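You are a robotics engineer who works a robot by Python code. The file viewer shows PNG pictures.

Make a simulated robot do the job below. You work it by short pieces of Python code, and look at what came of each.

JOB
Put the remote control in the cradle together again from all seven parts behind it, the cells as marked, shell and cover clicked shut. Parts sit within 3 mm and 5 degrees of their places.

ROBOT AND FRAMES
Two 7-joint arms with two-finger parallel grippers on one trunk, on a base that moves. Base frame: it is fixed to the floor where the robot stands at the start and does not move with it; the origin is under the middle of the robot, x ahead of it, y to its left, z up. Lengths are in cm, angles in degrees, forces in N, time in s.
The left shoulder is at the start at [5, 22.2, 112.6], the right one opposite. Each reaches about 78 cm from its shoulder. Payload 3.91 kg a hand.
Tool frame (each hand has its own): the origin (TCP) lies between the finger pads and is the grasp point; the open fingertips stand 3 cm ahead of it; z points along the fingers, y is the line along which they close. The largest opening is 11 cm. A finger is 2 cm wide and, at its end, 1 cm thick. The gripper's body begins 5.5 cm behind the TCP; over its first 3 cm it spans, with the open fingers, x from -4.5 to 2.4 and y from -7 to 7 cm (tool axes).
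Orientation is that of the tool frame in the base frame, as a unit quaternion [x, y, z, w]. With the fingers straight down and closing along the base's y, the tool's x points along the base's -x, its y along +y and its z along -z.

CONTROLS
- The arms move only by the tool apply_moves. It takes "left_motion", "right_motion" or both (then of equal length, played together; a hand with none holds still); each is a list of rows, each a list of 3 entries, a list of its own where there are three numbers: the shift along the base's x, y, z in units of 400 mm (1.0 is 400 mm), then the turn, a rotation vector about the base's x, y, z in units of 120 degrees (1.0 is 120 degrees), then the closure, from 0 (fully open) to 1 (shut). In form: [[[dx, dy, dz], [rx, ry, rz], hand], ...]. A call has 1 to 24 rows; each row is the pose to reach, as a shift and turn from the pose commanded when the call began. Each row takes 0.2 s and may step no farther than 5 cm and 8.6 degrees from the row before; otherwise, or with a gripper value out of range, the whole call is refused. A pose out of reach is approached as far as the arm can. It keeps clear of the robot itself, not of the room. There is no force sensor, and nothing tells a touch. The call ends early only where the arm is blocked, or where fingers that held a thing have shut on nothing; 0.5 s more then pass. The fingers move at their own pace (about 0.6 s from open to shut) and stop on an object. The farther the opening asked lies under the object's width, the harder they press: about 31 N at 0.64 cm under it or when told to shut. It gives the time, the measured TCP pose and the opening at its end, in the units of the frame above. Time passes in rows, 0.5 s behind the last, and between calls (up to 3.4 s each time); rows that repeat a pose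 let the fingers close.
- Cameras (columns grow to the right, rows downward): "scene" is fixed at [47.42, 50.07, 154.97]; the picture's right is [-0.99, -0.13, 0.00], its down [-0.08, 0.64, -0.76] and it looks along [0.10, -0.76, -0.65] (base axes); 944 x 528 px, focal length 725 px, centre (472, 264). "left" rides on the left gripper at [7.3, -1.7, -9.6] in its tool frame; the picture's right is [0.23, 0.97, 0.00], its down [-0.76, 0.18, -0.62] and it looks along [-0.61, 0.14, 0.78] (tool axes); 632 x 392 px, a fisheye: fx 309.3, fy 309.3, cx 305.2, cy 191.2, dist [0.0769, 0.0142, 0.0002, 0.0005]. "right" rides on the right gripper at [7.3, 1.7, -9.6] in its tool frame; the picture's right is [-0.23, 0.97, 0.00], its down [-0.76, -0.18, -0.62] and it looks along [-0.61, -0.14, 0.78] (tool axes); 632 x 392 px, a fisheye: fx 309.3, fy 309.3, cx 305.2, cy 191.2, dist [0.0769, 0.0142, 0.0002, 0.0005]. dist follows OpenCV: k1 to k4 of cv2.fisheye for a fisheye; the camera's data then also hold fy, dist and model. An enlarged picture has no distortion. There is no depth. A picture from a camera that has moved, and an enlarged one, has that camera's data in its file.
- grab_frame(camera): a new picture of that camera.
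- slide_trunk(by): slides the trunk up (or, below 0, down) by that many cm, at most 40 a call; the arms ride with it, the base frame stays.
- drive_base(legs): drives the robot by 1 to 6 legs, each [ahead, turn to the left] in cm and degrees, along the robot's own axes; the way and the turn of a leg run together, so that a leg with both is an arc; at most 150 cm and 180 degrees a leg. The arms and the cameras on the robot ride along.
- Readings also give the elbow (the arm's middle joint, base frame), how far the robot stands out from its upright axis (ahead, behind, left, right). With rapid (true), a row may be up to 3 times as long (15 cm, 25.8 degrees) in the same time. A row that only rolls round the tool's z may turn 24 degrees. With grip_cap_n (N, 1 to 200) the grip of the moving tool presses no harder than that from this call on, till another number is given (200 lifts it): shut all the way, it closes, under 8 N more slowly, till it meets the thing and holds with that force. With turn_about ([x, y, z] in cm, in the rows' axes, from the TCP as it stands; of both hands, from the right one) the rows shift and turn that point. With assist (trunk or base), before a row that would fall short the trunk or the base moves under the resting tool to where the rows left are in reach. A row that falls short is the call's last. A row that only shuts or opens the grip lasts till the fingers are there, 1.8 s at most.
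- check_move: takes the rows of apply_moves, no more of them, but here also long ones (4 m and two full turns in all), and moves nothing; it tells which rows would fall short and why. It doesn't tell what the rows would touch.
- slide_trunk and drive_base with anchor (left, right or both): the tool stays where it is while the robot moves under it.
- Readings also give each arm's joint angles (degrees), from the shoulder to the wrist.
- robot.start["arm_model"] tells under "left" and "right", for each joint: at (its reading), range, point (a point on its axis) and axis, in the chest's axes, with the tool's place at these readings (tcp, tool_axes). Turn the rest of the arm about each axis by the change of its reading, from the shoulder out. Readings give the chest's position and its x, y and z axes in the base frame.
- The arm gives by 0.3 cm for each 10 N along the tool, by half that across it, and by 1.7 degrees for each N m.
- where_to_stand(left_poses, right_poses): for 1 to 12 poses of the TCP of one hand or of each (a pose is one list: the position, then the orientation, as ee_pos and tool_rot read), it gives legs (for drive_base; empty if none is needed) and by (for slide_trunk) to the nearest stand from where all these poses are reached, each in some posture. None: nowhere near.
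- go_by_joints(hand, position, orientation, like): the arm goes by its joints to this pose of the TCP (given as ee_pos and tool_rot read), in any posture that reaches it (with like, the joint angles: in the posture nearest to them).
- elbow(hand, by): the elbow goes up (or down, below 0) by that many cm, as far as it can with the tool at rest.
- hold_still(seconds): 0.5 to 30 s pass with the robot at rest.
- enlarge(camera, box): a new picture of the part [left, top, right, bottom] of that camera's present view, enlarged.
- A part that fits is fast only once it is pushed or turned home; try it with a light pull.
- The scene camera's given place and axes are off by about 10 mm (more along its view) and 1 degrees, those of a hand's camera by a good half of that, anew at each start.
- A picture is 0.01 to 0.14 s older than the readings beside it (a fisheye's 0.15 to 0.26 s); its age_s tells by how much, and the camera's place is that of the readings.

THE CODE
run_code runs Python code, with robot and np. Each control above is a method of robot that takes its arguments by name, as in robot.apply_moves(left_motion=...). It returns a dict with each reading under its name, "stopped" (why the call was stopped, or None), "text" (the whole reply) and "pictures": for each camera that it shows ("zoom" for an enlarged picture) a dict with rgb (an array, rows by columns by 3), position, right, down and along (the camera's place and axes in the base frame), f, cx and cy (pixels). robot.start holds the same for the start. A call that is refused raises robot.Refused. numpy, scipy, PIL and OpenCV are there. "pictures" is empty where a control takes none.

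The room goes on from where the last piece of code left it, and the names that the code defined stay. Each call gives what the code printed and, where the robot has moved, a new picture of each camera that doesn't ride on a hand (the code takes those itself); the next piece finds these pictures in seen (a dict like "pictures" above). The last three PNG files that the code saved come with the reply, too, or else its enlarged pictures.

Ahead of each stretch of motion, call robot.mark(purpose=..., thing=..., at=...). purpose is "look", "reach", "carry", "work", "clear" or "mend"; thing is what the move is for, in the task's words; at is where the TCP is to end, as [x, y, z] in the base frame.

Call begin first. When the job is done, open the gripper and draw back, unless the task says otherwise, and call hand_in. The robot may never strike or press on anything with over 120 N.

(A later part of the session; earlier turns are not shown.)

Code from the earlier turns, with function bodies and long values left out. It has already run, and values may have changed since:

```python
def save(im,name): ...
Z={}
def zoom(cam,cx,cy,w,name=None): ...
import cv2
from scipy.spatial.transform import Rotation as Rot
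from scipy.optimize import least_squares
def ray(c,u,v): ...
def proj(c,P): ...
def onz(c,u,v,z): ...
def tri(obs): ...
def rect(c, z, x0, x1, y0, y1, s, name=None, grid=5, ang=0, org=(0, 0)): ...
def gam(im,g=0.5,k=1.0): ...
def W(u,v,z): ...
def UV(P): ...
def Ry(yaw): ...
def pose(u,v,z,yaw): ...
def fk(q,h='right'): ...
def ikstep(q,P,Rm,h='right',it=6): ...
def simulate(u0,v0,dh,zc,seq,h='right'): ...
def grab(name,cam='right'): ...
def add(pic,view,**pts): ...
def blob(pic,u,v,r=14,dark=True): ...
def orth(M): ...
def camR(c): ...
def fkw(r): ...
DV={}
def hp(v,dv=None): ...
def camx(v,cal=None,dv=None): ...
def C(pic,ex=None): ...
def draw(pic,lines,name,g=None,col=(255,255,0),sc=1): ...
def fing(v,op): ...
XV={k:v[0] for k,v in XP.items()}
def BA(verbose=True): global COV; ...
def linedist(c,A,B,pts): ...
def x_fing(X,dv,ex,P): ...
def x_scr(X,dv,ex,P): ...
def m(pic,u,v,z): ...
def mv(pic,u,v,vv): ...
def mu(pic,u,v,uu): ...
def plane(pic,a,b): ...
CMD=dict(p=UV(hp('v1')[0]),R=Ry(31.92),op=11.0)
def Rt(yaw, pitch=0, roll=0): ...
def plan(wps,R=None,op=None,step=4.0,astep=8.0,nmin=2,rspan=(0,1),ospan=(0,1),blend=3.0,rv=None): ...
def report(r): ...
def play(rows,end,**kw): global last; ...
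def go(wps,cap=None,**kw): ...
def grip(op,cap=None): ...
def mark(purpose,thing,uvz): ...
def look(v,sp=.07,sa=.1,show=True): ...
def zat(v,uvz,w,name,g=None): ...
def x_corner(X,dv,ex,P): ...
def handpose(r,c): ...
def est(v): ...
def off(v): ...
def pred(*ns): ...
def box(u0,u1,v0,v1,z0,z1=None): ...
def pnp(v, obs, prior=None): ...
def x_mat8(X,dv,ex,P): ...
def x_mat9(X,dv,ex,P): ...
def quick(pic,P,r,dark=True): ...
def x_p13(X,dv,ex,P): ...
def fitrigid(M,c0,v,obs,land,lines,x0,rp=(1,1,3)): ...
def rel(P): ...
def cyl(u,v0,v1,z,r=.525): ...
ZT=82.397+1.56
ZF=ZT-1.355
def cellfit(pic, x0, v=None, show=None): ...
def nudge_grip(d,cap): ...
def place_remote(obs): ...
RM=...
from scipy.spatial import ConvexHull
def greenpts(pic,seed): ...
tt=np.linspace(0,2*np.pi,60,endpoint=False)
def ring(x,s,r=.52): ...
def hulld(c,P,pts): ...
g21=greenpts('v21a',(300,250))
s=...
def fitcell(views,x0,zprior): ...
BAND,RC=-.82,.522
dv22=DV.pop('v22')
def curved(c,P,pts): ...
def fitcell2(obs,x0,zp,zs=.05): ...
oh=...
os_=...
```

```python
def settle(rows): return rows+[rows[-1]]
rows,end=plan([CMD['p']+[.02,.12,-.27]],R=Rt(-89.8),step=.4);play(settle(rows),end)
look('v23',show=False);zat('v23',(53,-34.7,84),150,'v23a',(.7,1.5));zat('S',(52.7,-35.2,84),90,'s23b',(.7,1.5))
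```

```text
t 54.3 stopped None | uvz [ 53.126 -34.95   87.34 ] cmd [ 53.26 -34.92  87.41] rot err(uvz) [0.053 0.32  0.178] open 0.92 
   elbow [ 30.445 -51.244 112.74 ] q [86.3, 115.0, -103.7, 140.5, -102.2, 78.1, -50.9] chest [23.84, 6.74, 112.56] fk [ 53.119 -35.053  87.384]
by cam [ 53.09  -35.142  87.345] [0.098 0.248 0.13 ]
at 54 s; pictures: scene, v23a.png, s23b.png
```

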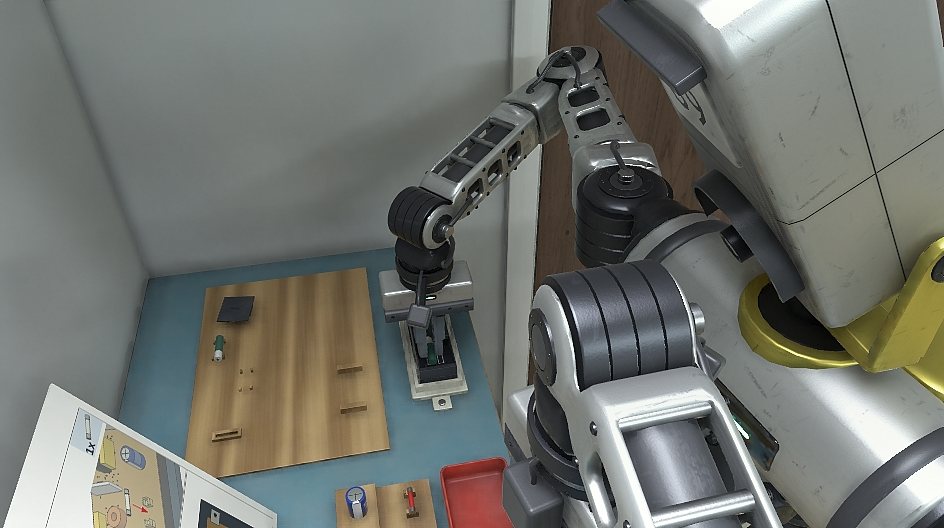

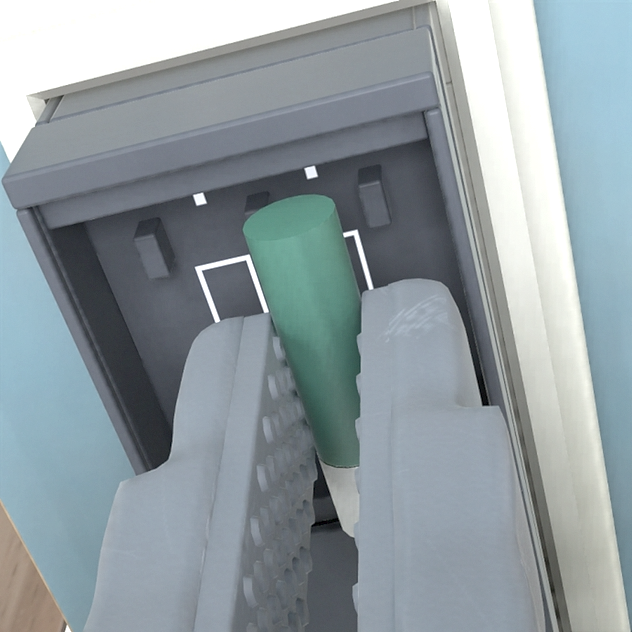

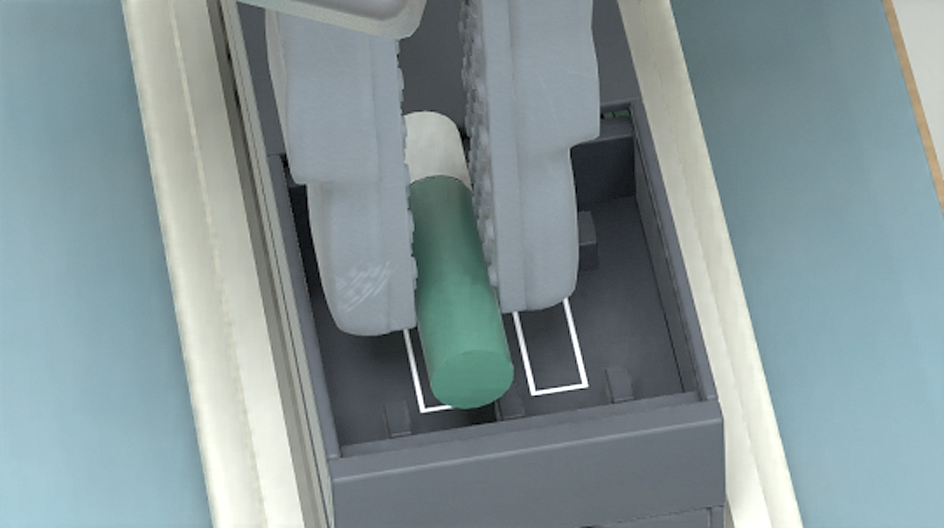

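```python
pnp('v23',[('v23a',197,268,RM['mk_n']),('v23a',357,231,RM['mk_f']),('v23a',2,179,RM['s_np']),('v23a',435,70,RM['s_fp'])])
def shifted(o,pic,d): return [(pic,k,[(a+d[0],b+d[1]) for a,b in pts]) for _,k,pts in o]
d=(Z['v23a']['cx']-Z['v22a']['cx'],Z['v23a']['cy']-Z['v22a']['cy']);print(d,Z['v23a']['f'],Z['v22a']['f'])
oh2=shifted(oh,'v23a',(-17.5,-18));os2=shifted(os_,'s23b',(4.5,14.5));zz=est('v23')[0][2]-3+.22
for o_ in(oh2,os2,oh2+os2): xc=fitcell2(o_,[53.2,-35.1,84.5,0,0],zz,.01)
```

```text
v23 res [ 0.1 -1.4  1.4 -0.5 -0.5 -1.4  0.   3.1] 
 est (array([ 53.258, -35.156,  87.326]), array([0.083, 0.22 , 0.276])) off [-0.002 -0.236 -0.084]
(-17.299999999999955, -17.199999999999932) 1226.9 1222.7
cell [ 53.257 -35.236  84.555   0.302  -0.231] [ 0.8  0.3  3.7  1.8 -0.9 -0.   1.   1.4  1.6  1.1  1.5 -0.8 -0.1  0.8]
cell [ 53.172 -35.094  84.546  -0.563  -0.129] [ 0.7 -0.7  0.3  1.5  0.8  0.9 -0.  -0.5 -0.6  0.5 -0.6  1.2 -0.7  0. ]
cell [ 53.2   -35.243  84.473  -0.037  -0.301] [-3.   4.7  1.   5.6  1.5 -1.3  2.3  4.1  5.1 -1.9  5.2 -4.   0.5 -3.3  4.5 -5.4  6.8 -4.1 -2.7 -0.2 -4.4 -3.3  0.8  2.   4.4 -3.8 -7.3]
at 54 s; pictures: none, as the robot has not moved
```

```python
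def still(s=.5):
    global last
    last=robot.hold_still(seconds=s);report(last)
still()
look('v24',show=False);zat('v24',(53,-34.7,84),150,'v24a',(.7,1.5));zat('S',(52.7,-35.2,84),90,'s24b',(.7,1.5))
print(Z['v24a']['cx']-Z['v23a']['cx'],Z['v24a']['cy']-Z['v23a']['cy'],Z['v24a']['f'],Z['v24a']['age_s'])
def track(a,b,pts,win=31):
    A,B=[cv2.cvtColor(gam(Z[n]['rgb'],.7,1.3),cv2.COLOR_RGB2GRAY) for n in(a,b)]
    p=np.array(pts,np.float32).reshape(-1,1,2);k=Z[b]['f']/Z[a]['f']
    g=((p-[Z[a]['cx'],Z[a]['cy']])*k+[Z[b]['cx'],Z[b]['cy']]).astype(np.float32)
    q,_,_=cv2.calcOpticalFlowPyrLK(A,B,p,g.copy(),winSize=(win,win),maxLevel=1,flags=cv2.OPTFLOW_USE_INITIAL_FLOW)
    return q[:,0],(q-g)[:,0]
print(track('v23a','v24a',[(197,268),(311,172),(200,199),(435,70),(290,196)]))
print(track('s23b','s24b',[(440,176),(430,112),(415,327),(586,385)]))
```

```text
t 54.8 stopped None | uvz [ 53.132 -34.931  87.35 ] cmd [ 53.26 -34.92  87.41] rot err(uvz) [0.053 0.32  0.178] open 0.92 
   elbow [ 30.445 -51.244 112.74 ] q [86.3, 115.0, -103.7, 140.5, -102.2, 78.1, -50.9] chest [23.84, 6.75, 112.56] fk [ 53.122 -35.043  87.384]
by cam [ 53.097 -35.128  87.351] [0.125 0.241 0.149]
0.0999999999999659 -3.800000000000068 1229.0 0.232
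(array([[204.88 , 269.654],
       [321.154, 174.838],
       [209.114, 200.879],
       [447.05 ,  73.786],
       [292.182, 191.511]], dtype=float32), array([[ 8.081,  5.903],
       [10.161,  7.251],
       [ 9.311,  6.246],
       [11.844,  8.374],
       [ 2.225, -0.117]], dtype=float32))
(array([[441.233, 177.481],
       [431.281, 113.554],
       [415.496, 328.717],
       [585.999, 384.998]], dtype=float32), array([[ 1.233,  1.481],
       [ 1.281,  1.554],
       [ 0.496,  1.717],
       [-0.001, -0.002]], dtype=float32))
at 55 s; pictures: scene, v24a.png, s24b.png
```

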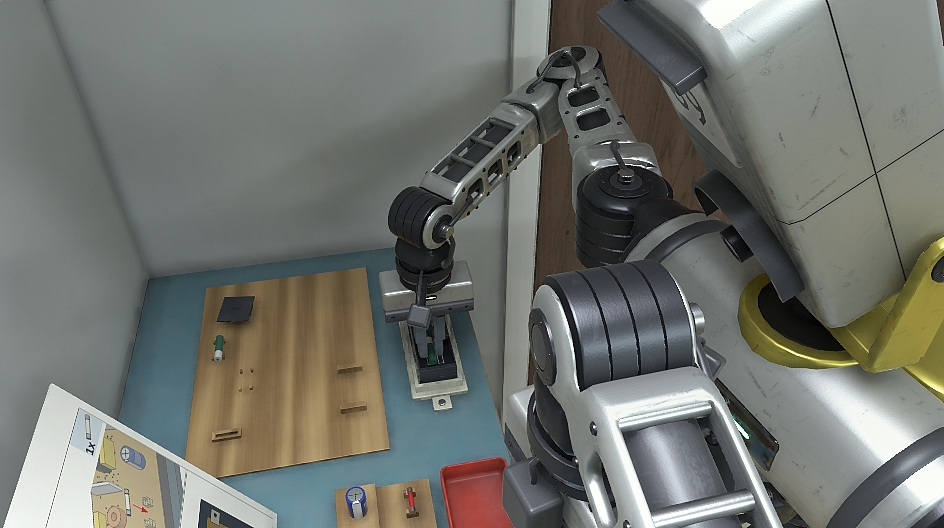

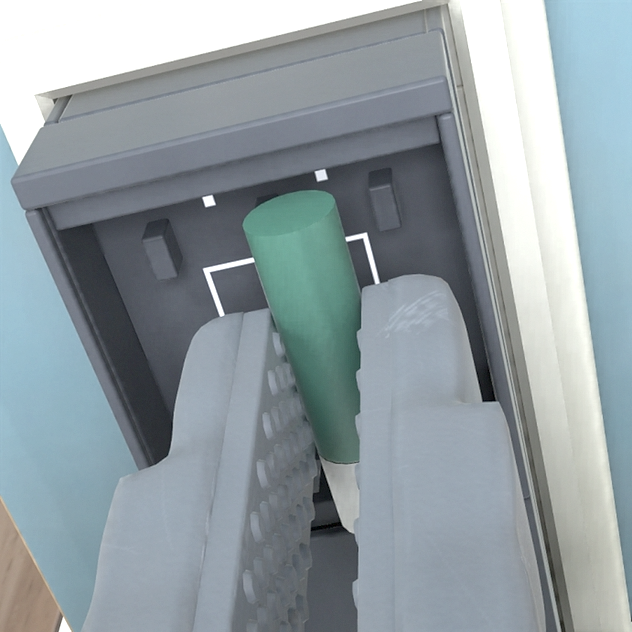

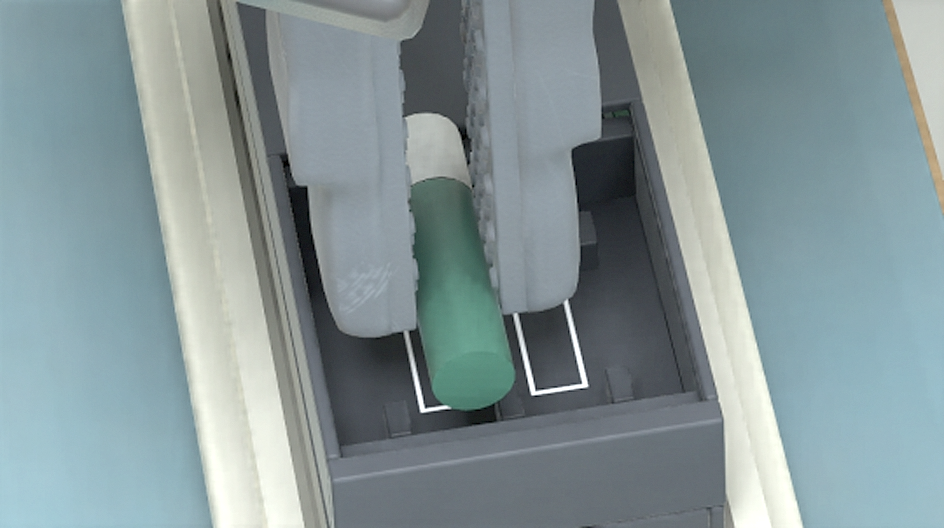

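```python
p=CMD['p'];go([p+[.06,0,-.15],p+[.06,0,-1.15]],step=.4,blend=.1)
look('v25',show=False);zat('v25',(53,-34.9,83.5),150,'v25a',(.7,1.5));zat('S',(52.7,-35.2,84),90,'s25b',(.7,1.5))
```

```text
t 55.9 stopped None | uvz [ 53.307 -34.886  86.43 ] cmd [ 53.32 -34.92  86.26] rot err(uvz) [0.    0.    0.084] open 0.92 
   elbow [ 30.81  -51.444 112.83 ] q [85.2, 113.9, -105.5, 139.7, -104.1, 75.8, -50.1] chest [23.81, 6.76, 112.58] fk [ 53.249 -35.003  86.364]
by cam [ 53.337 -34.966  86.413] [0.063 0.038 0.145]
at 56 s; pictures: scene, v25a.png, s25b.png
```

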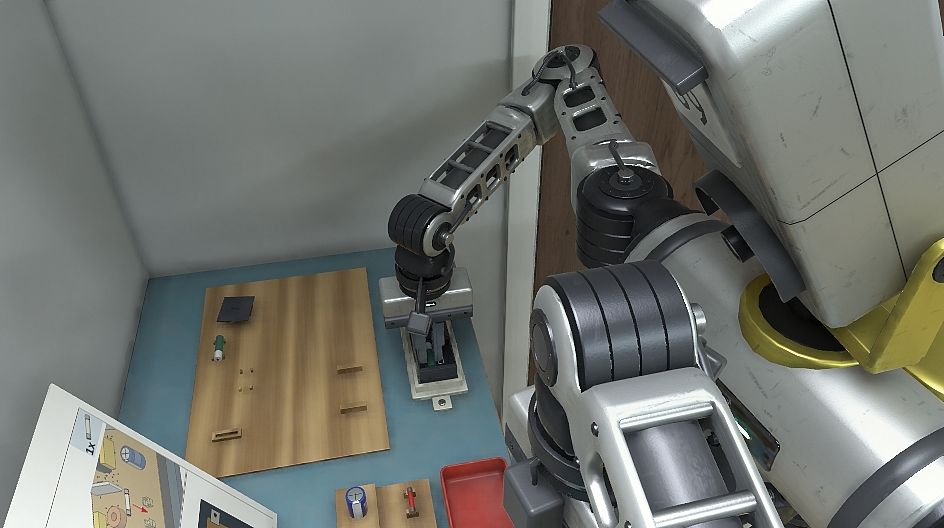

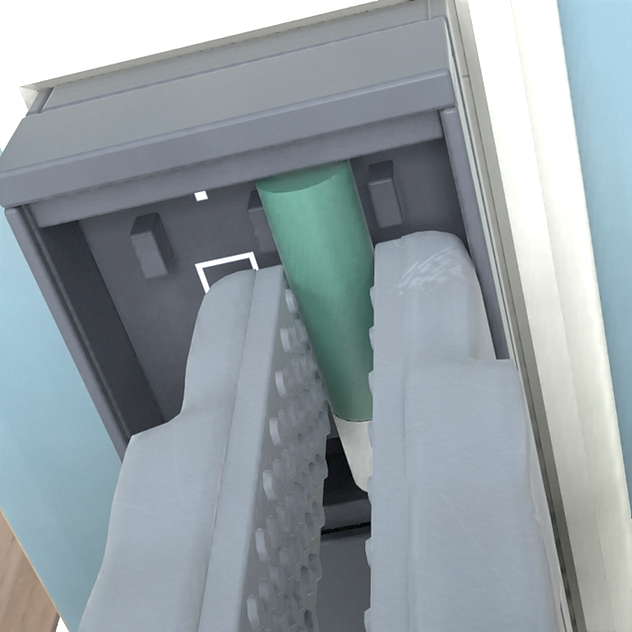

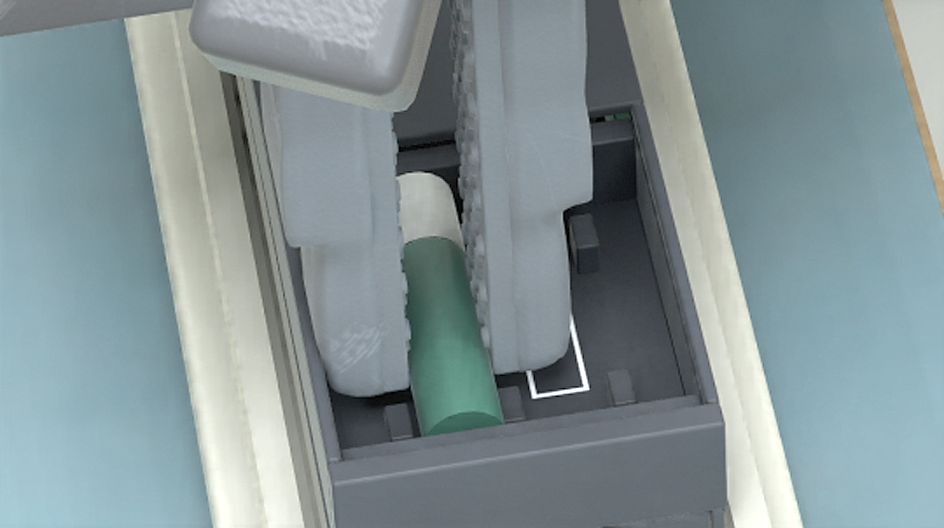

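```python
p=CMD['p'];go([p+[-.04,-.04,-.3]],step=.3)
mark('clear','first cell',CMD['p']+[0,0,3])
s=(W(-.14,0,0)/40).tolist();play([[s,[0,0,0],1-1.36/11]]*2,dict(p=CMD['p']+[-.14,0,0],op=1.36))
look('v26',show=False);zat('v26',(53,-34.9,83.2),150,'v26a',(.7,1.5));zat('S',(52.7,-35.2,84),90,'s26b',(.7,1.5))
```

```text
t 56.6 stopped None | uvz [ 53.375 -34.994  86.13 ] cmd [ 53.28 -34.96  85.96] rot err(uvz) [ 0.32  -0.053  0.178] open 0.92 
   elbow [ 30.81  -51.444 112.83 ] q [84.9, 113.9, -106.0, 139.6, -104.5, 75.1, -50.1] chest [23.83, 6.77, 112.56] fk [ 53.185 -34.993  86.067]
t 57.2 stopped None | uvz [ 53.144 -34.988  85.86 ] cmd [ 53.14 -34.96  85.96] rot err(uvz) [ 0.293 -0.213  0.178] open 1.36 
   elbow [ 30.566 -51.201 113.02 ] q [84.7, 114.4, -106.3, 139.8, -105.0, 74.6, -50.3] chest [23.86, 6.76, 112.56] fk [ 53.041 -35.095  85.931]
by cam [ 53.077 -35.035  86.053] [ 0.174 -0.177  0.208]
at 57 s; pictures: scene, v26a.png, s26b.png
```

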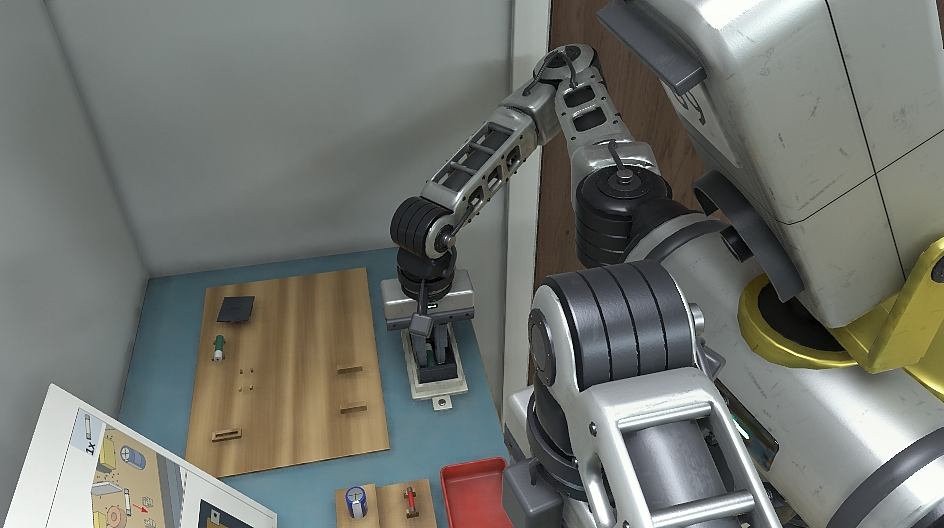

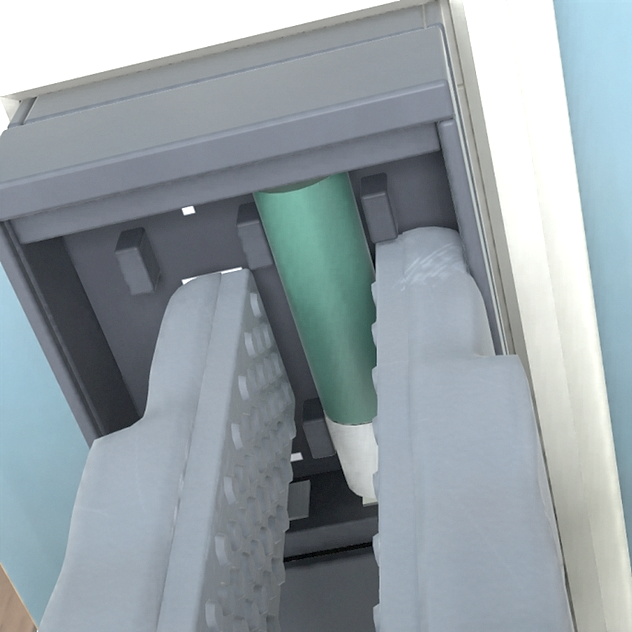

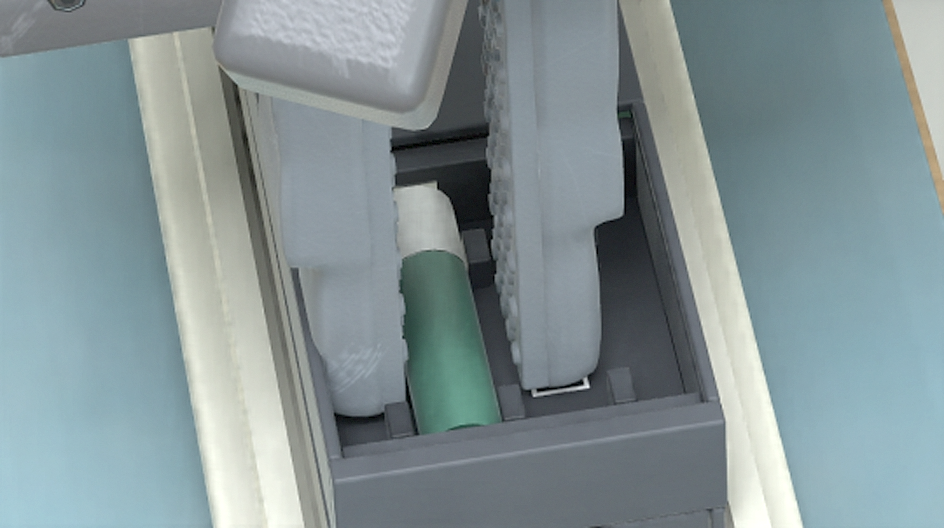

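```python
for v in('v21','v22','v23','v24','v25','v26'): pass
go([CMD['p']+[0,0,3.0]],step=.9)
zat('S',(52.7,-35.2,84),90,'s27b',(.7,1.5))
tg=np.array([82.13,-45.02,80.88-.25+3]);o=np.array([-.03,-.07,-.03])
mark('reach','second cell',tg)
rows,end=plan([CMD['p']+[5,-1.5,2.5],tg+[-2,.6,6.5],tg-o+[0,0,2.2]],R=Rt(-270.1),rv=np.array([0,0,-180.3]),op=2.4,astep=8.56,blend=4,ospan=(.2,.7))
t=robot.check_move(right_motion=rows)['text'];print(len(rows),t)
print(track('s24b','s27b',[(586,385),(719,417),(333,480)])[1])
```

```text
t 58.4 stopped None | uvz [ 53.077 -35.029  88.94 ] cmd [ 53.14 -34.96  88.96] rot err(uvz) [ 0.16  -0.026  0.178] open 1.31 
   elbow [ 29.67  -51.284 113.12 ] q [86.0, 116.4, -99.4, 141.6, -99.1, 80.4, -51.7] chest [23.83, 6.75, 112.56] fk [ 52.974 -35.066  88.998]
24 every row is in reach
[[-6.914 -1.807]
 [-7.428 -1.657]
 [ 4.556 -4.478]]
at 58 s; pictures: scene, s27b.png
```

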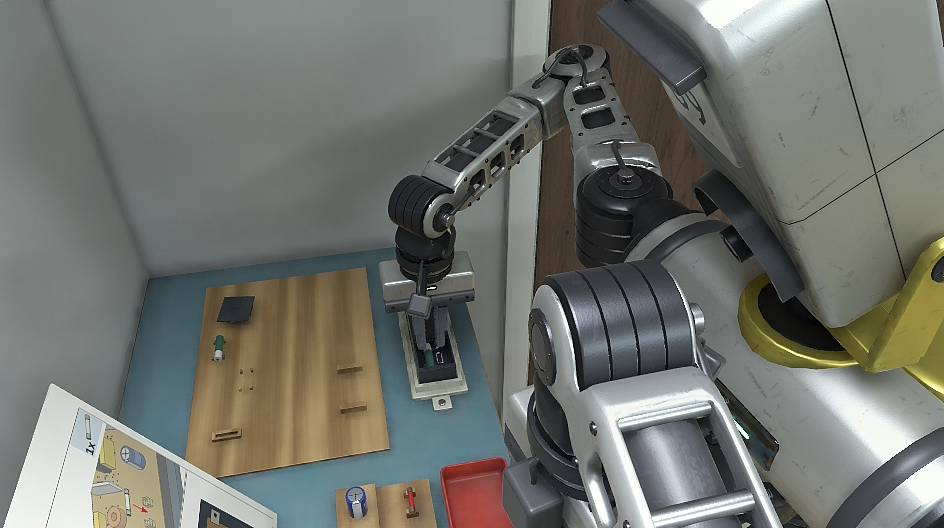

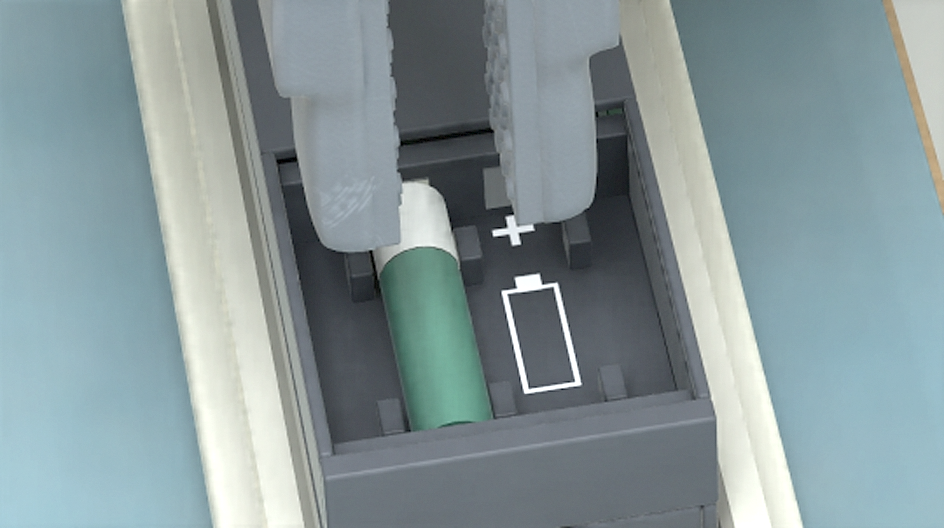

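```python
r=play(rows,end)
d=UV(np.array(r['right_ee_pos']))-CMD['p']
if r['stopped'] is None and np.abs(d[:2]).max()<.35:
    rows,end=plan([tg-o],step=.9);play(settle(rows),end)
look('v28');zat('v28',(82.13,-45.3,81),130,'v28a',(.8,1.3));zat('S',(82.1,-45,81.5),80,'s28a',(.8,1.3))
```

```text
t 63.7 stopped None | uvz [ 82.238 -44.974  85.85 ] cmd [ 82.16 -44.95  85.86] rot err(uvz) [ 0.027  0.16  -0.095] open 2.23 
   elbow [ 53.775 -44.766 111.01 ] q [84.4, 66.5, -98.6, 57.3, -84.4, 77.3, 93.4] chest [23.84, 6.74, 112.6] fk [ 81.954 -45.083  85.803]
t 64.9 stopped None | uvz [ 82.234 -45.047  83.56 ] cmd [ 82.16 -44.95  83.66] rot err(uvz) [0.027 0.16  0.065] open 2.23 
   elbow [ 54.343 -44.285 110.33 ] q [81.2, 65.0, -98.6, 54.9, -83.4, 74.4, 92.3] chest [23.84, 6.74, 112.6] fk [ 82.06  -45.132  83.542]
by cam [ 82.208 -45.048  83.588] [ 0.052 -0.049  0.021]
at 65 s; pictures: scene, v28.png, v28a.png, s28a.png
```

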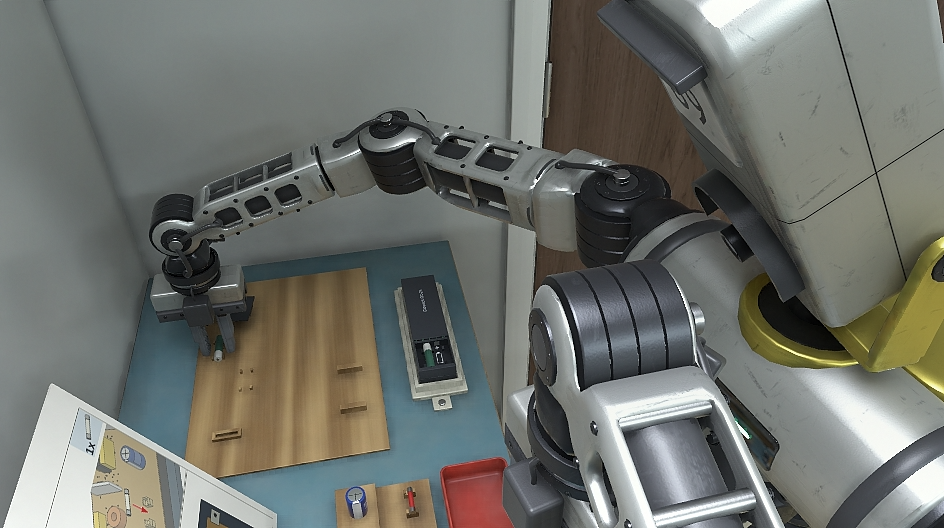

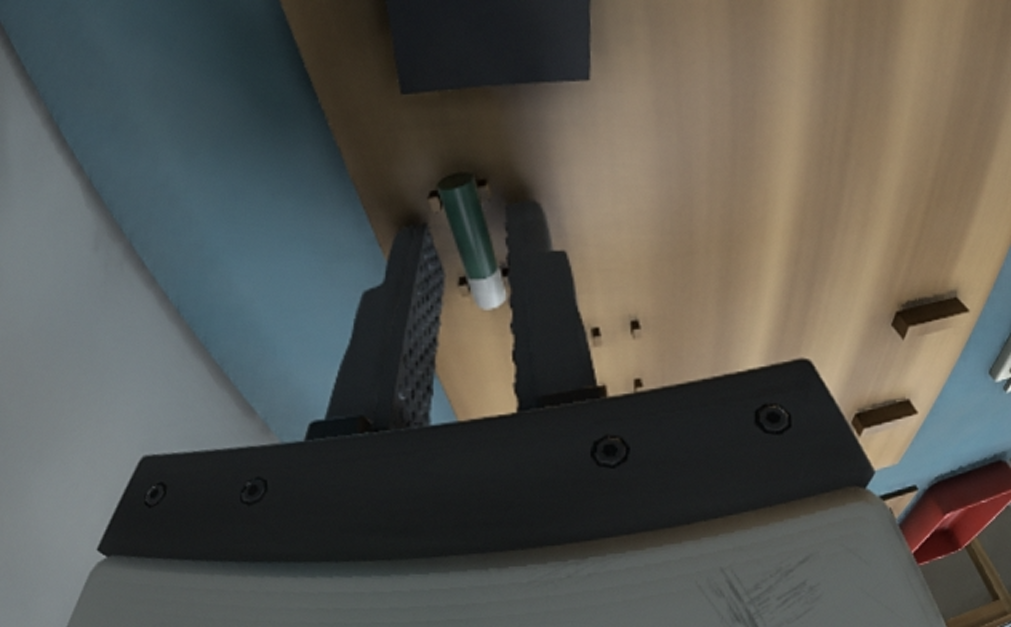

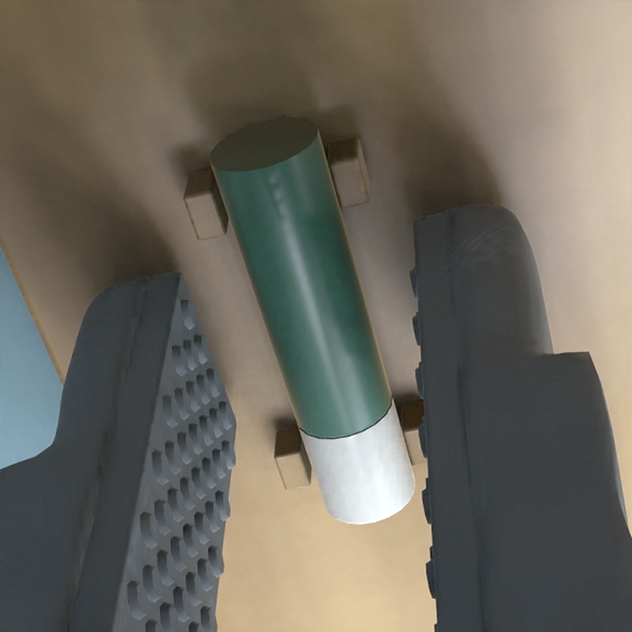

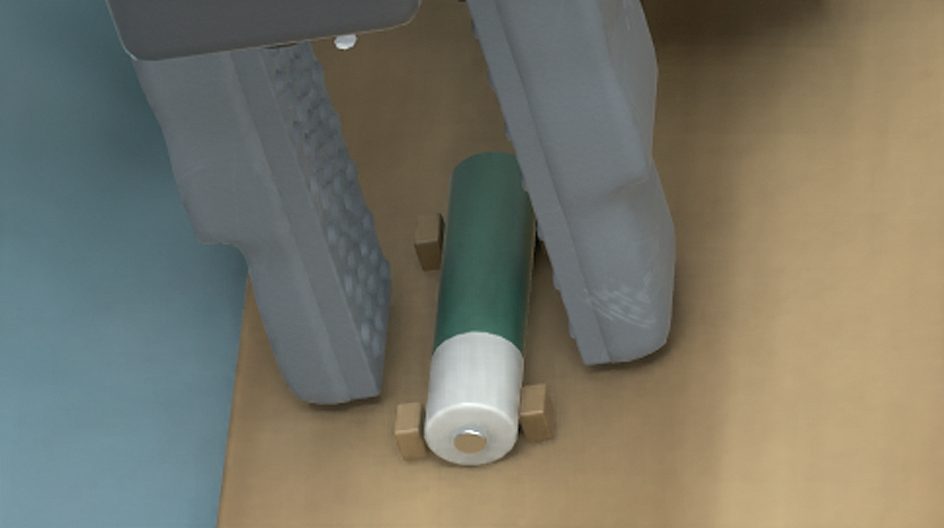

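```python
zat('v28',(80.2,-50.5,81.5),170,'v28b',(.7,1.6));pred('v28b')
c2=m('s28a',470,441,80.88);print('plus end',c2)
def f(d):
    dv={'v28':d};ex=camx('v28',None,dv);p,R=hp('v28',dv)
    r=[(proj(C('v28a',ex),W(*(c2+[0,-4.45,0])))[0]-[264,144])/1.5,d/np.repeat([.08,.07],3)]
    for sx,sy,uv in[(-1,-1,(381,395)),(-1,1,(583,366)),(1,-1,(391,268))]:
        r.append((proj(C('s28a'),p+R@np.array([sx*XV['wc'],sy*(1.115+XV['pad']),3]))[0]-uv)/2)
    return np.concatenate(r)
s=least_squares(f,np.zeros(6));DV['v28']=s.x;print(np.round(s.fun,1),est('v28')[0],off('v28'));pred('v28b')
```

```text
v28b {'c_np': [522, 214], 'c_fp': [113, 248]}
plus end [ 82.14  -42.805  80.88 ]
[-1.5  0.7 -0.2 -0.3  0.8 -0.3 -0.3  0.  -1.9 -2.   0.1 -2.4 -0.9  4.8] [ 82.161 -45.084  83.634] [ 0.001 -0.134 -0.026]
v28b {'c_np': [518, 215], 'c_fp': [112, 248]}
at 65 s; pictures: v28b.png
```

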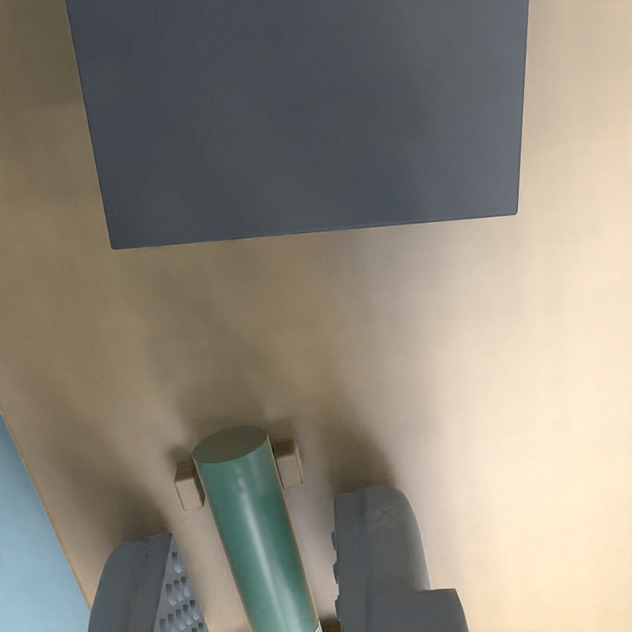

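```python
r=grip(0,cap=12)
tg=np.array([52.05,-35.08,87.35]);o=np.array([-.06,-.13,-.08])
mark('carry','second cell',tg-[0,0,.7])
if .8<r['right_opening']<1.2:
    go([CMD['p']+[0,0,2.5]],step=1.2)
    rows,end=plan([CMD['p']+[-3,1,4.5],tg+[4,-.6,2.6],tg-o+[0,0,1.3],tg-o],R=Rt(-89.8),rv=np.array([0,0,180.3]),astep=8.56,blend=4)
    t=robot.check_move(right_motion=rows)['text'];print(len(rows),t)
    print(np.array([np.r_[CMD['p']+UV(np.array(q[0])*40),q[1][2]*120] for q in rows[-6:]]))
```

```text
t 66.1 stopped None | uvz [ 82.238 -45.038  83.55 ] cmd [ 82.16 -44.95  83.66] rot err(uvz) [0.027 0.16  0.065] open 0.93 
   elbow [ 54.343 -44.285 110.33 ] q [81.2, 65.0, -98.6, 54.9, -83.4, 74.4, 92.3] chest [23.84, 6.75, 112.6] fk [ 82.064 -45.123  83.542]
t 67.2 stopped None | uvz [ 82.18  -45.081  86.23 ] cmd [ 82.16 -44.95  86.16] rot err(uvz) [0.093 0.066 0.065] open 0.93 
   elbow [ 53.843 -44.663 111.24 ] q [84.4, 66.4, -97.8, 57.0, -84.7, 78.0, 93.2] chest [23.84, 6.75, 112.6] fk [ 82.066 -45.072  86.15 ]
24 every row is in reach
[[ 54.925 -35.497  89.56  149.909]
 [ 53.563 -35.219  89.165 158.445]
 [ 52.563 -35.034  88.692 166.982]
 [ 52.11  -34.95   88.073 174.372]
 [ 52.11  -34.95   87.591 178.818]
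 [ 52.11  -34.95   87.43  180.3  ]]
at 67 s; pictures: scene
```

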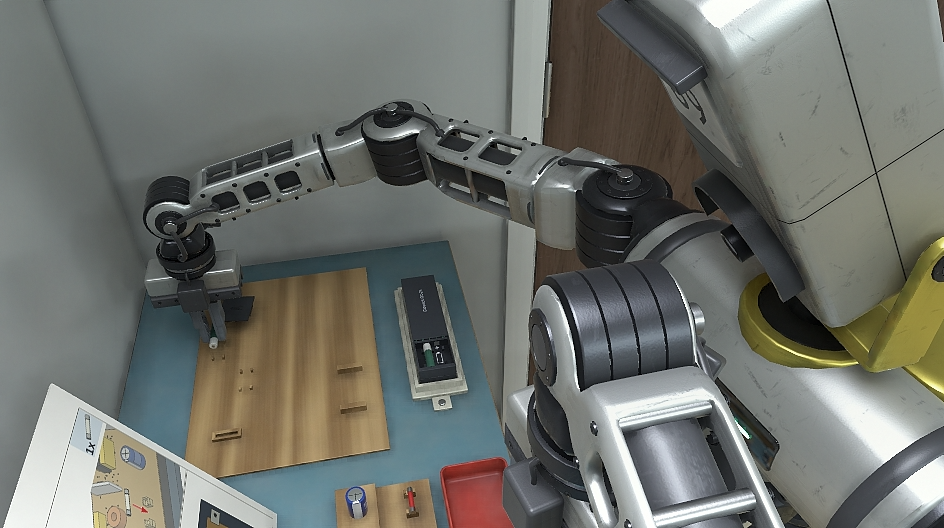

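```python
tg[2]=87.6
rows,end=plan([CMD['p']+[-3,1,4.5],tg+[4,-.6,2.5],tg-o+[0,0,1.2],tg-o],R=Rt(-89.8),rv=np.array([0,0,180.3]),astep=8.56,blend=4)
zat('S',(52.7,-42,83),200,'s29a',(.7,1.5));zat('S',(52.7,-34,83.5),90,'s29b',(.7,1.7))
play(rows,end);still()
look('v30',show=False);zat('v30',(52.5,-34.7,84),160,'v30a',(.7,1.5));zat('S',(52.7,-35.2,84),90,'s30b',(.7,1.5))
qa=track('s21a','s29a',[(356,62),(510,41)],15)[0];qb=track('s21b','s29b',[(700,324),(498.5,138),(566,292)],21)[0]
RM,rx=place_remote([('s29a','s_fn',qa[0]),('s29a','s_nn',qa[1]),('s29b','s_np',qb[0]),('s29b','plus_n',qb[1]),('s29b','mk_n',qb[2])])
```

```text
t 72.3 stopped None | uvz [ 52.015 -35.044  87.46 ] cmd [ 52.11 -34.95  87.68] rot err(uvz) [-0.16   0.026 -0.076] open 0.93 
   elbow [ 29.266 -51.197 113.08 ] q [85.1, 117.7, -103.0, 142.8, -102.8, 77.9, -50.9] chest [23.84, 6.75, 112.53] fk [ 51.906 -35.081  87.586]
t 72.8 stopped None | uvz [ 52.015 -35.044  87.48 ] cmd [ 52.11 -34.95  87.68] rot err(uvz) [-0.253 -0.04  -0.395] open 0.93 
   elbow [ 29.266 -51.197 113.08 ] q [85.1, 117.7, -102.9, 142.8, -102.7, 77.9, -50.8] chest [23.84, 6.75, 112.53] fk [ 51.928 -35.065  87.621]
by cam [ 51.936 -35.091  87.604] [-0.274 -0.041 -0.198]
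remote [ 52.704 -41.579   0.185] [ 0.3  0.2 -0.1  0.8  1.1  1.2 -0.4 -0.7 -0.9 -0.9]
at 73 s; pictures: scene, s29b.png, v30a.png, s30b.png
```

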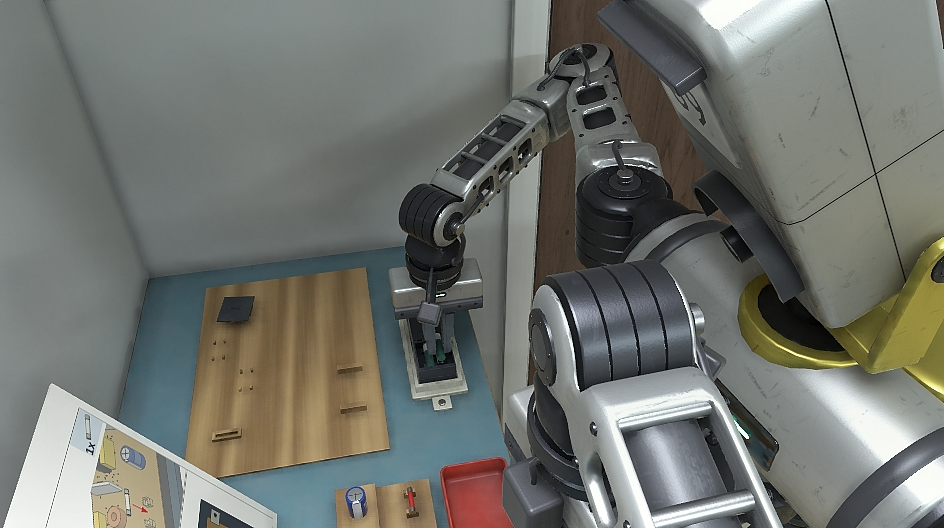

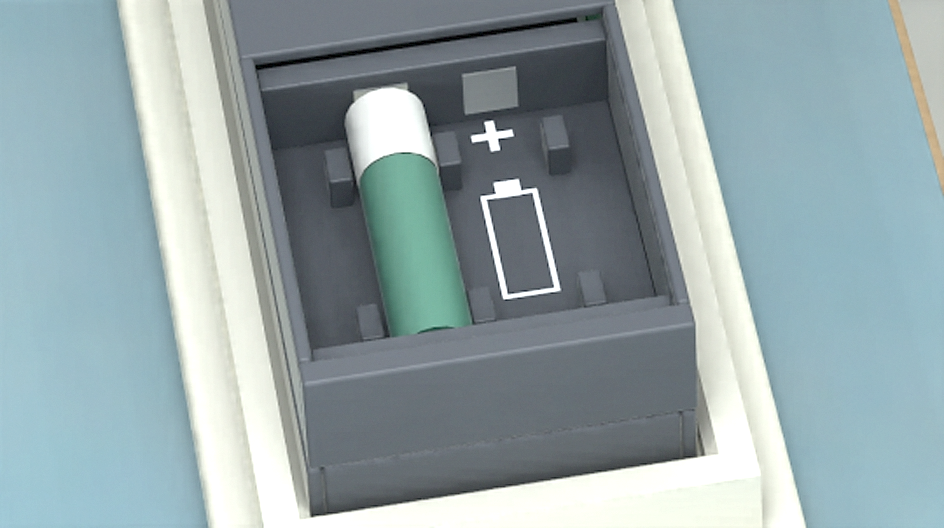

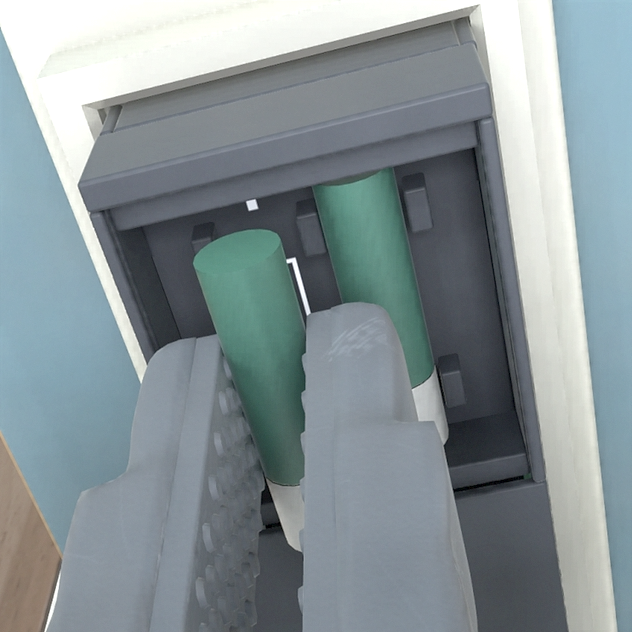

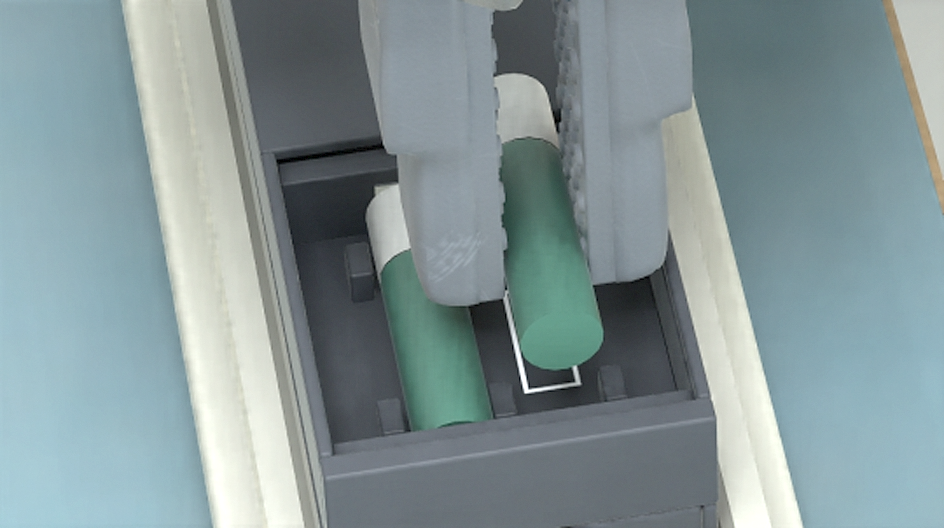

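```python
pnp('v30',[('v30a',78,186,RM['s_np']),('v30a',488,82,RM['s_fp']),('v30a',547,482,RM['s_fc']),('v30a',294,260,onz(C('s29b'),504,298,ZF))])
oh3=[('v30a','end',[(194,264),(281,241),(233,232),(244,273),(212,275),(264,230)]),('v30a','band',[(272,482),(286,486),(299,485)]),('v30a','side',[(215,330),(304,325),(280,520)]),('v30a','plus',[(298,551)])]
os3=[('s30b','end',[(521,344),(603,335),(564,312),(559,370)]),('s30b','band',[(505,143),(529,138),(555,145)]),('s30b','plus',[(499,75),(516,73),(540,81)]),('s30b','side',[(552,115),(595,295),(513,310)])]
zz=est('v30')[0][2]-3+.26
for o_ in(oh3,os3,oh3+os3): xc=fitcell2(o_,[52,-35.1,84.8,0,0],zz,.015)
def bay(du,dv): 
    a=np.radians(rx[2]-.27);return np.array([rx[0]+du*np.cos(a)-dv*np.sin(a),rx[1]+dv+du*np.sin(a)])
print('channel',bay(-.725,6.42),bay(.725,6.42),'ledge',m('s30b',332,443,ZT-.2),m('s30b',690,389,ZT-.2),m('v30a',118,231,ZT-.2),m('v30a',476,147,ZT-.2),'front',m('s29b',608,102,ZF),m('s29b',276,148,ZF),'plus',m('s29b',492,136,ZF))
print('first');fitcell2([('s29b','band',[(368,166),(402,153),(430,160)]),('s29b','plus',[(352,104),(384,88),(415,96)]),('s29b','side',[(375,255),(452,240),(389,325),(469,315)]),('v30a','band',[(415,387),(430,377)]),('v30a','side',[(325,235),(405,225),(425,320)])],[53.4,-35.1,83.1,0,0],83.12,.2)
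```

```text
v30 res [-0.2 -0.4  0.1  2.2 -0.4 -0.5  0.8 -1.8] 
 est (array([ 51.997, -35.111,  87.489]), array([-0.244, -0.062, -0.138])) off [-0.113 -0.161 -0.191]
cell [ 51.978 -35.271  84.776  -0.537  -0.41 ] [ 0.9  0.9  4.2  2.4  0.   2.4  0.9  2.1  2.1  1.   0.7 -1.1  0.8  1.8]
cell [ 51.982 -35.335  84.749  -1.272  -0.016] [ 0.5 -0.1  0.4  1.2  0.8  0.2  0.7 -0.4 -0.5  0.3 -0.5  0.7  0.   0. ]
cell [ 51.987 -35.274  84.798  -1.101  -0.115] [ 0.9  1.1  4.8  2.6 -0.   2.9  0.2  1.   0.9  1.   0.6 -0.5 -0.3  0.4 -0.   0.9  0.4  1.6  1.   1.2  0.6  0.4  0.7 -0.8  0.8 -0.2  3.3]
channel [ 51.988 -35.158] [ 53.438 -35.16 ] ledge [ 55.001 -32.853  83.757] [ 50.419 -32.832  83.757] [ 50.442 -32.84   83.757] [ 54.966 -32.866  83.757] front [ 50.431 -37.429  82.602] [ 54.855 -37.5    82.602] plus [ 52.035 -37.132  82.602]
first
cell [ 53.415 -35.266  83.123  -0.17    0.289] [ 0.5 -0.4  0.1  0.1 -0.1 -0.1 -1.9 -0.9 -1.  -0.8 -0.2  0.2 -0.2  0.4 -0.   0. ]
at 73 s; pictures: none, as the robot has not moved
```

```python
p=CMD['p'];rows,end=plan([p+[.09,.06,-.15],p+[.09,.06,-.8]],R=Rt(-89.6),step=.35,blend=.1);play(settle(rows),end)
look('v31',show=False);zat('v31',(52.5,-34.8,83.6),160,'v31a',(.7,1.5));zat('S',(52.7,-35.2,84),90,'s31b',(.7,1.5))
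print(track('s30b','s31b',[(713,417),(328,478),(265,153)])[1])
```

```text
t 73.8 stopped None | uvz [ 52.136 -34.906  86.86 ] cmd [ 52.2  -34.89  86.88] rot err(uvz) [-0.253 -0.041 -0.022] open 0.93 
   elbow [ 29.233 -51.324 113.15 ] q [84.3, 116.7, -104.4, 142.3, -104.3, 76.3, -50.4] chest [23.83, 6.74, 112.53] fk [ 51.996 -34.989  86.824]
by cam [ 52.119 -34.922  86.81 ] [-0.231  0.018 -0.017]
[[ 0.161  1.914]
 [ 0.178  2.135]
 [-0.006  1.352]]
at 74 s; pictures: scene, v31a.png, s31b.png
```

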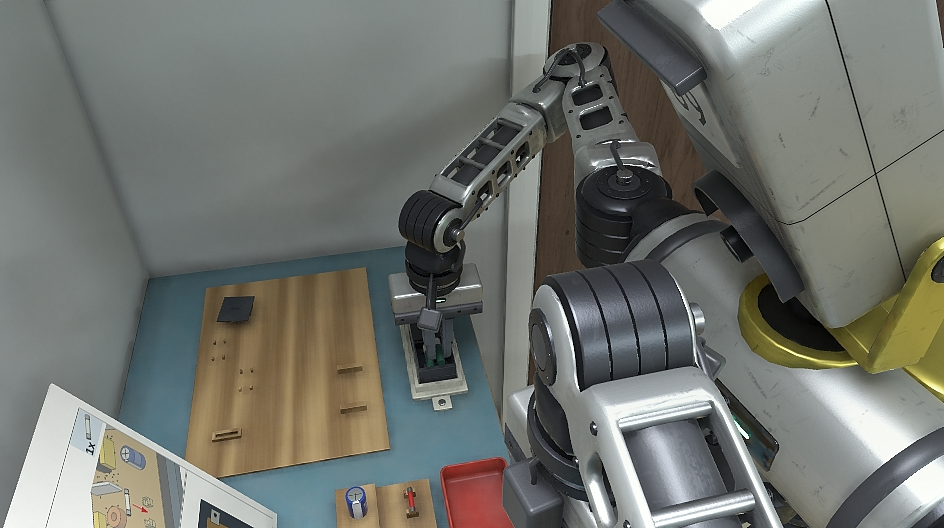

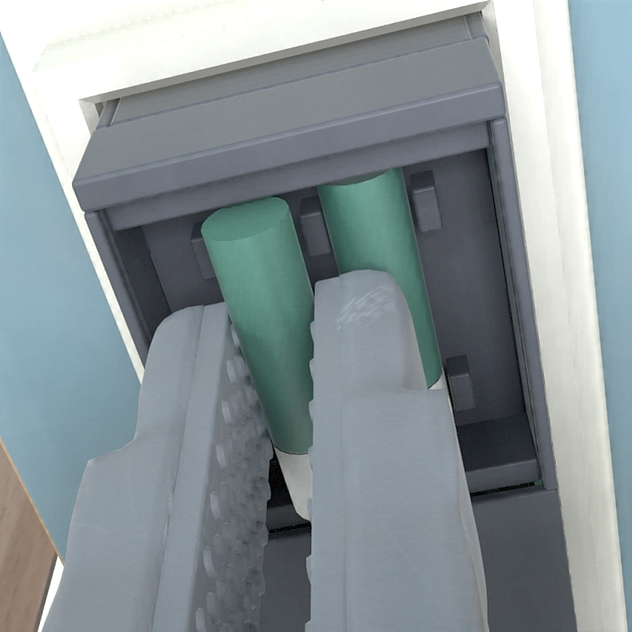

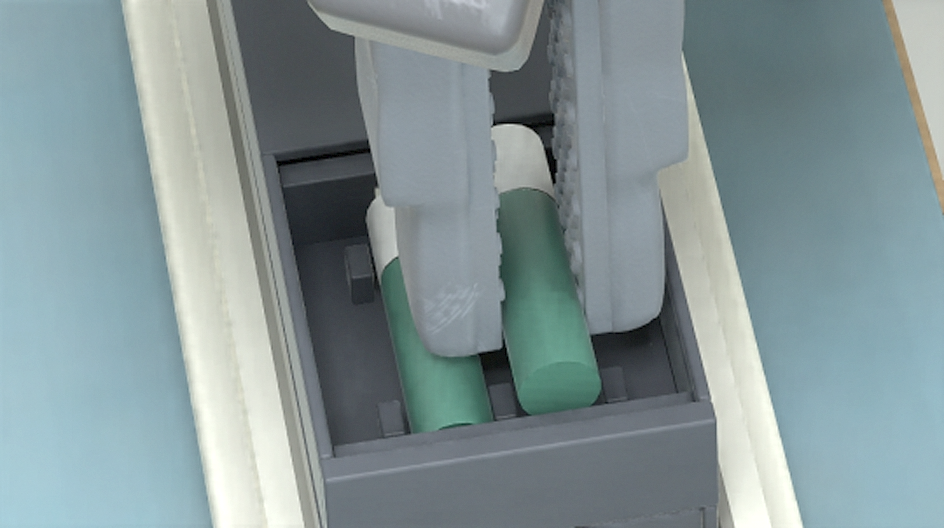

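```python
dd=track('s30b','s31b',[(529,138),(516,73)])[1];print(dd)
xc=fitcell2(shifted(os3,'s31b',(-2.5,50)),[52,-35.1,84.1,0,0],est('v31')[0][2]-3+.29,.015)
mark('clear','second cell',CMD['p']+[0,0,3])
d=np.array([.05,-.04,-.06]);s=(W(*d)/40).tolist();play([[s,[0,0,0],1-1.36/11]]*3,dict(p=CMD['p']+d,op=1.36))
look('v32',show=False);zat('v32',(52.5,-34.8,83.6),160,'v32a',(.7,1.5));zat('S',(52.7,-35.2,84),90,'s32b',(.7,1.5))
```

```text
[[-3.271 50.589]
 [-4.154 50.657]]
cell [ 52.082 -35.068  84.123  -0.998   0.019] [ 0.5  0.   0.4  1.3  0.8  0.2  0.7 -0.3 -0.5  0.3 -0.5  0.8  0.1  0. ]
t 74.8 stopped None | uvz [ 52.328 -34.993  86.79 ] cmd [ 52.25 -34.93  86.82] rot err(uvz) [-0.253 -0.041 -0.022] open 1.35 
   elbow [ 29.341 -50.98  113.09 ] q [84.3, 116.5, -104.4, 142.1, -104.2, 76.3, -50.4] chest [23.84, 6.75, 112.53] fk [ 52.083 -34.992  86.794]
by cam [ 52.126 -34.986  86.861] [-0.154  0.044  0.024]
at 75 s; pictures: scene, v32a.png, s32b.png
```

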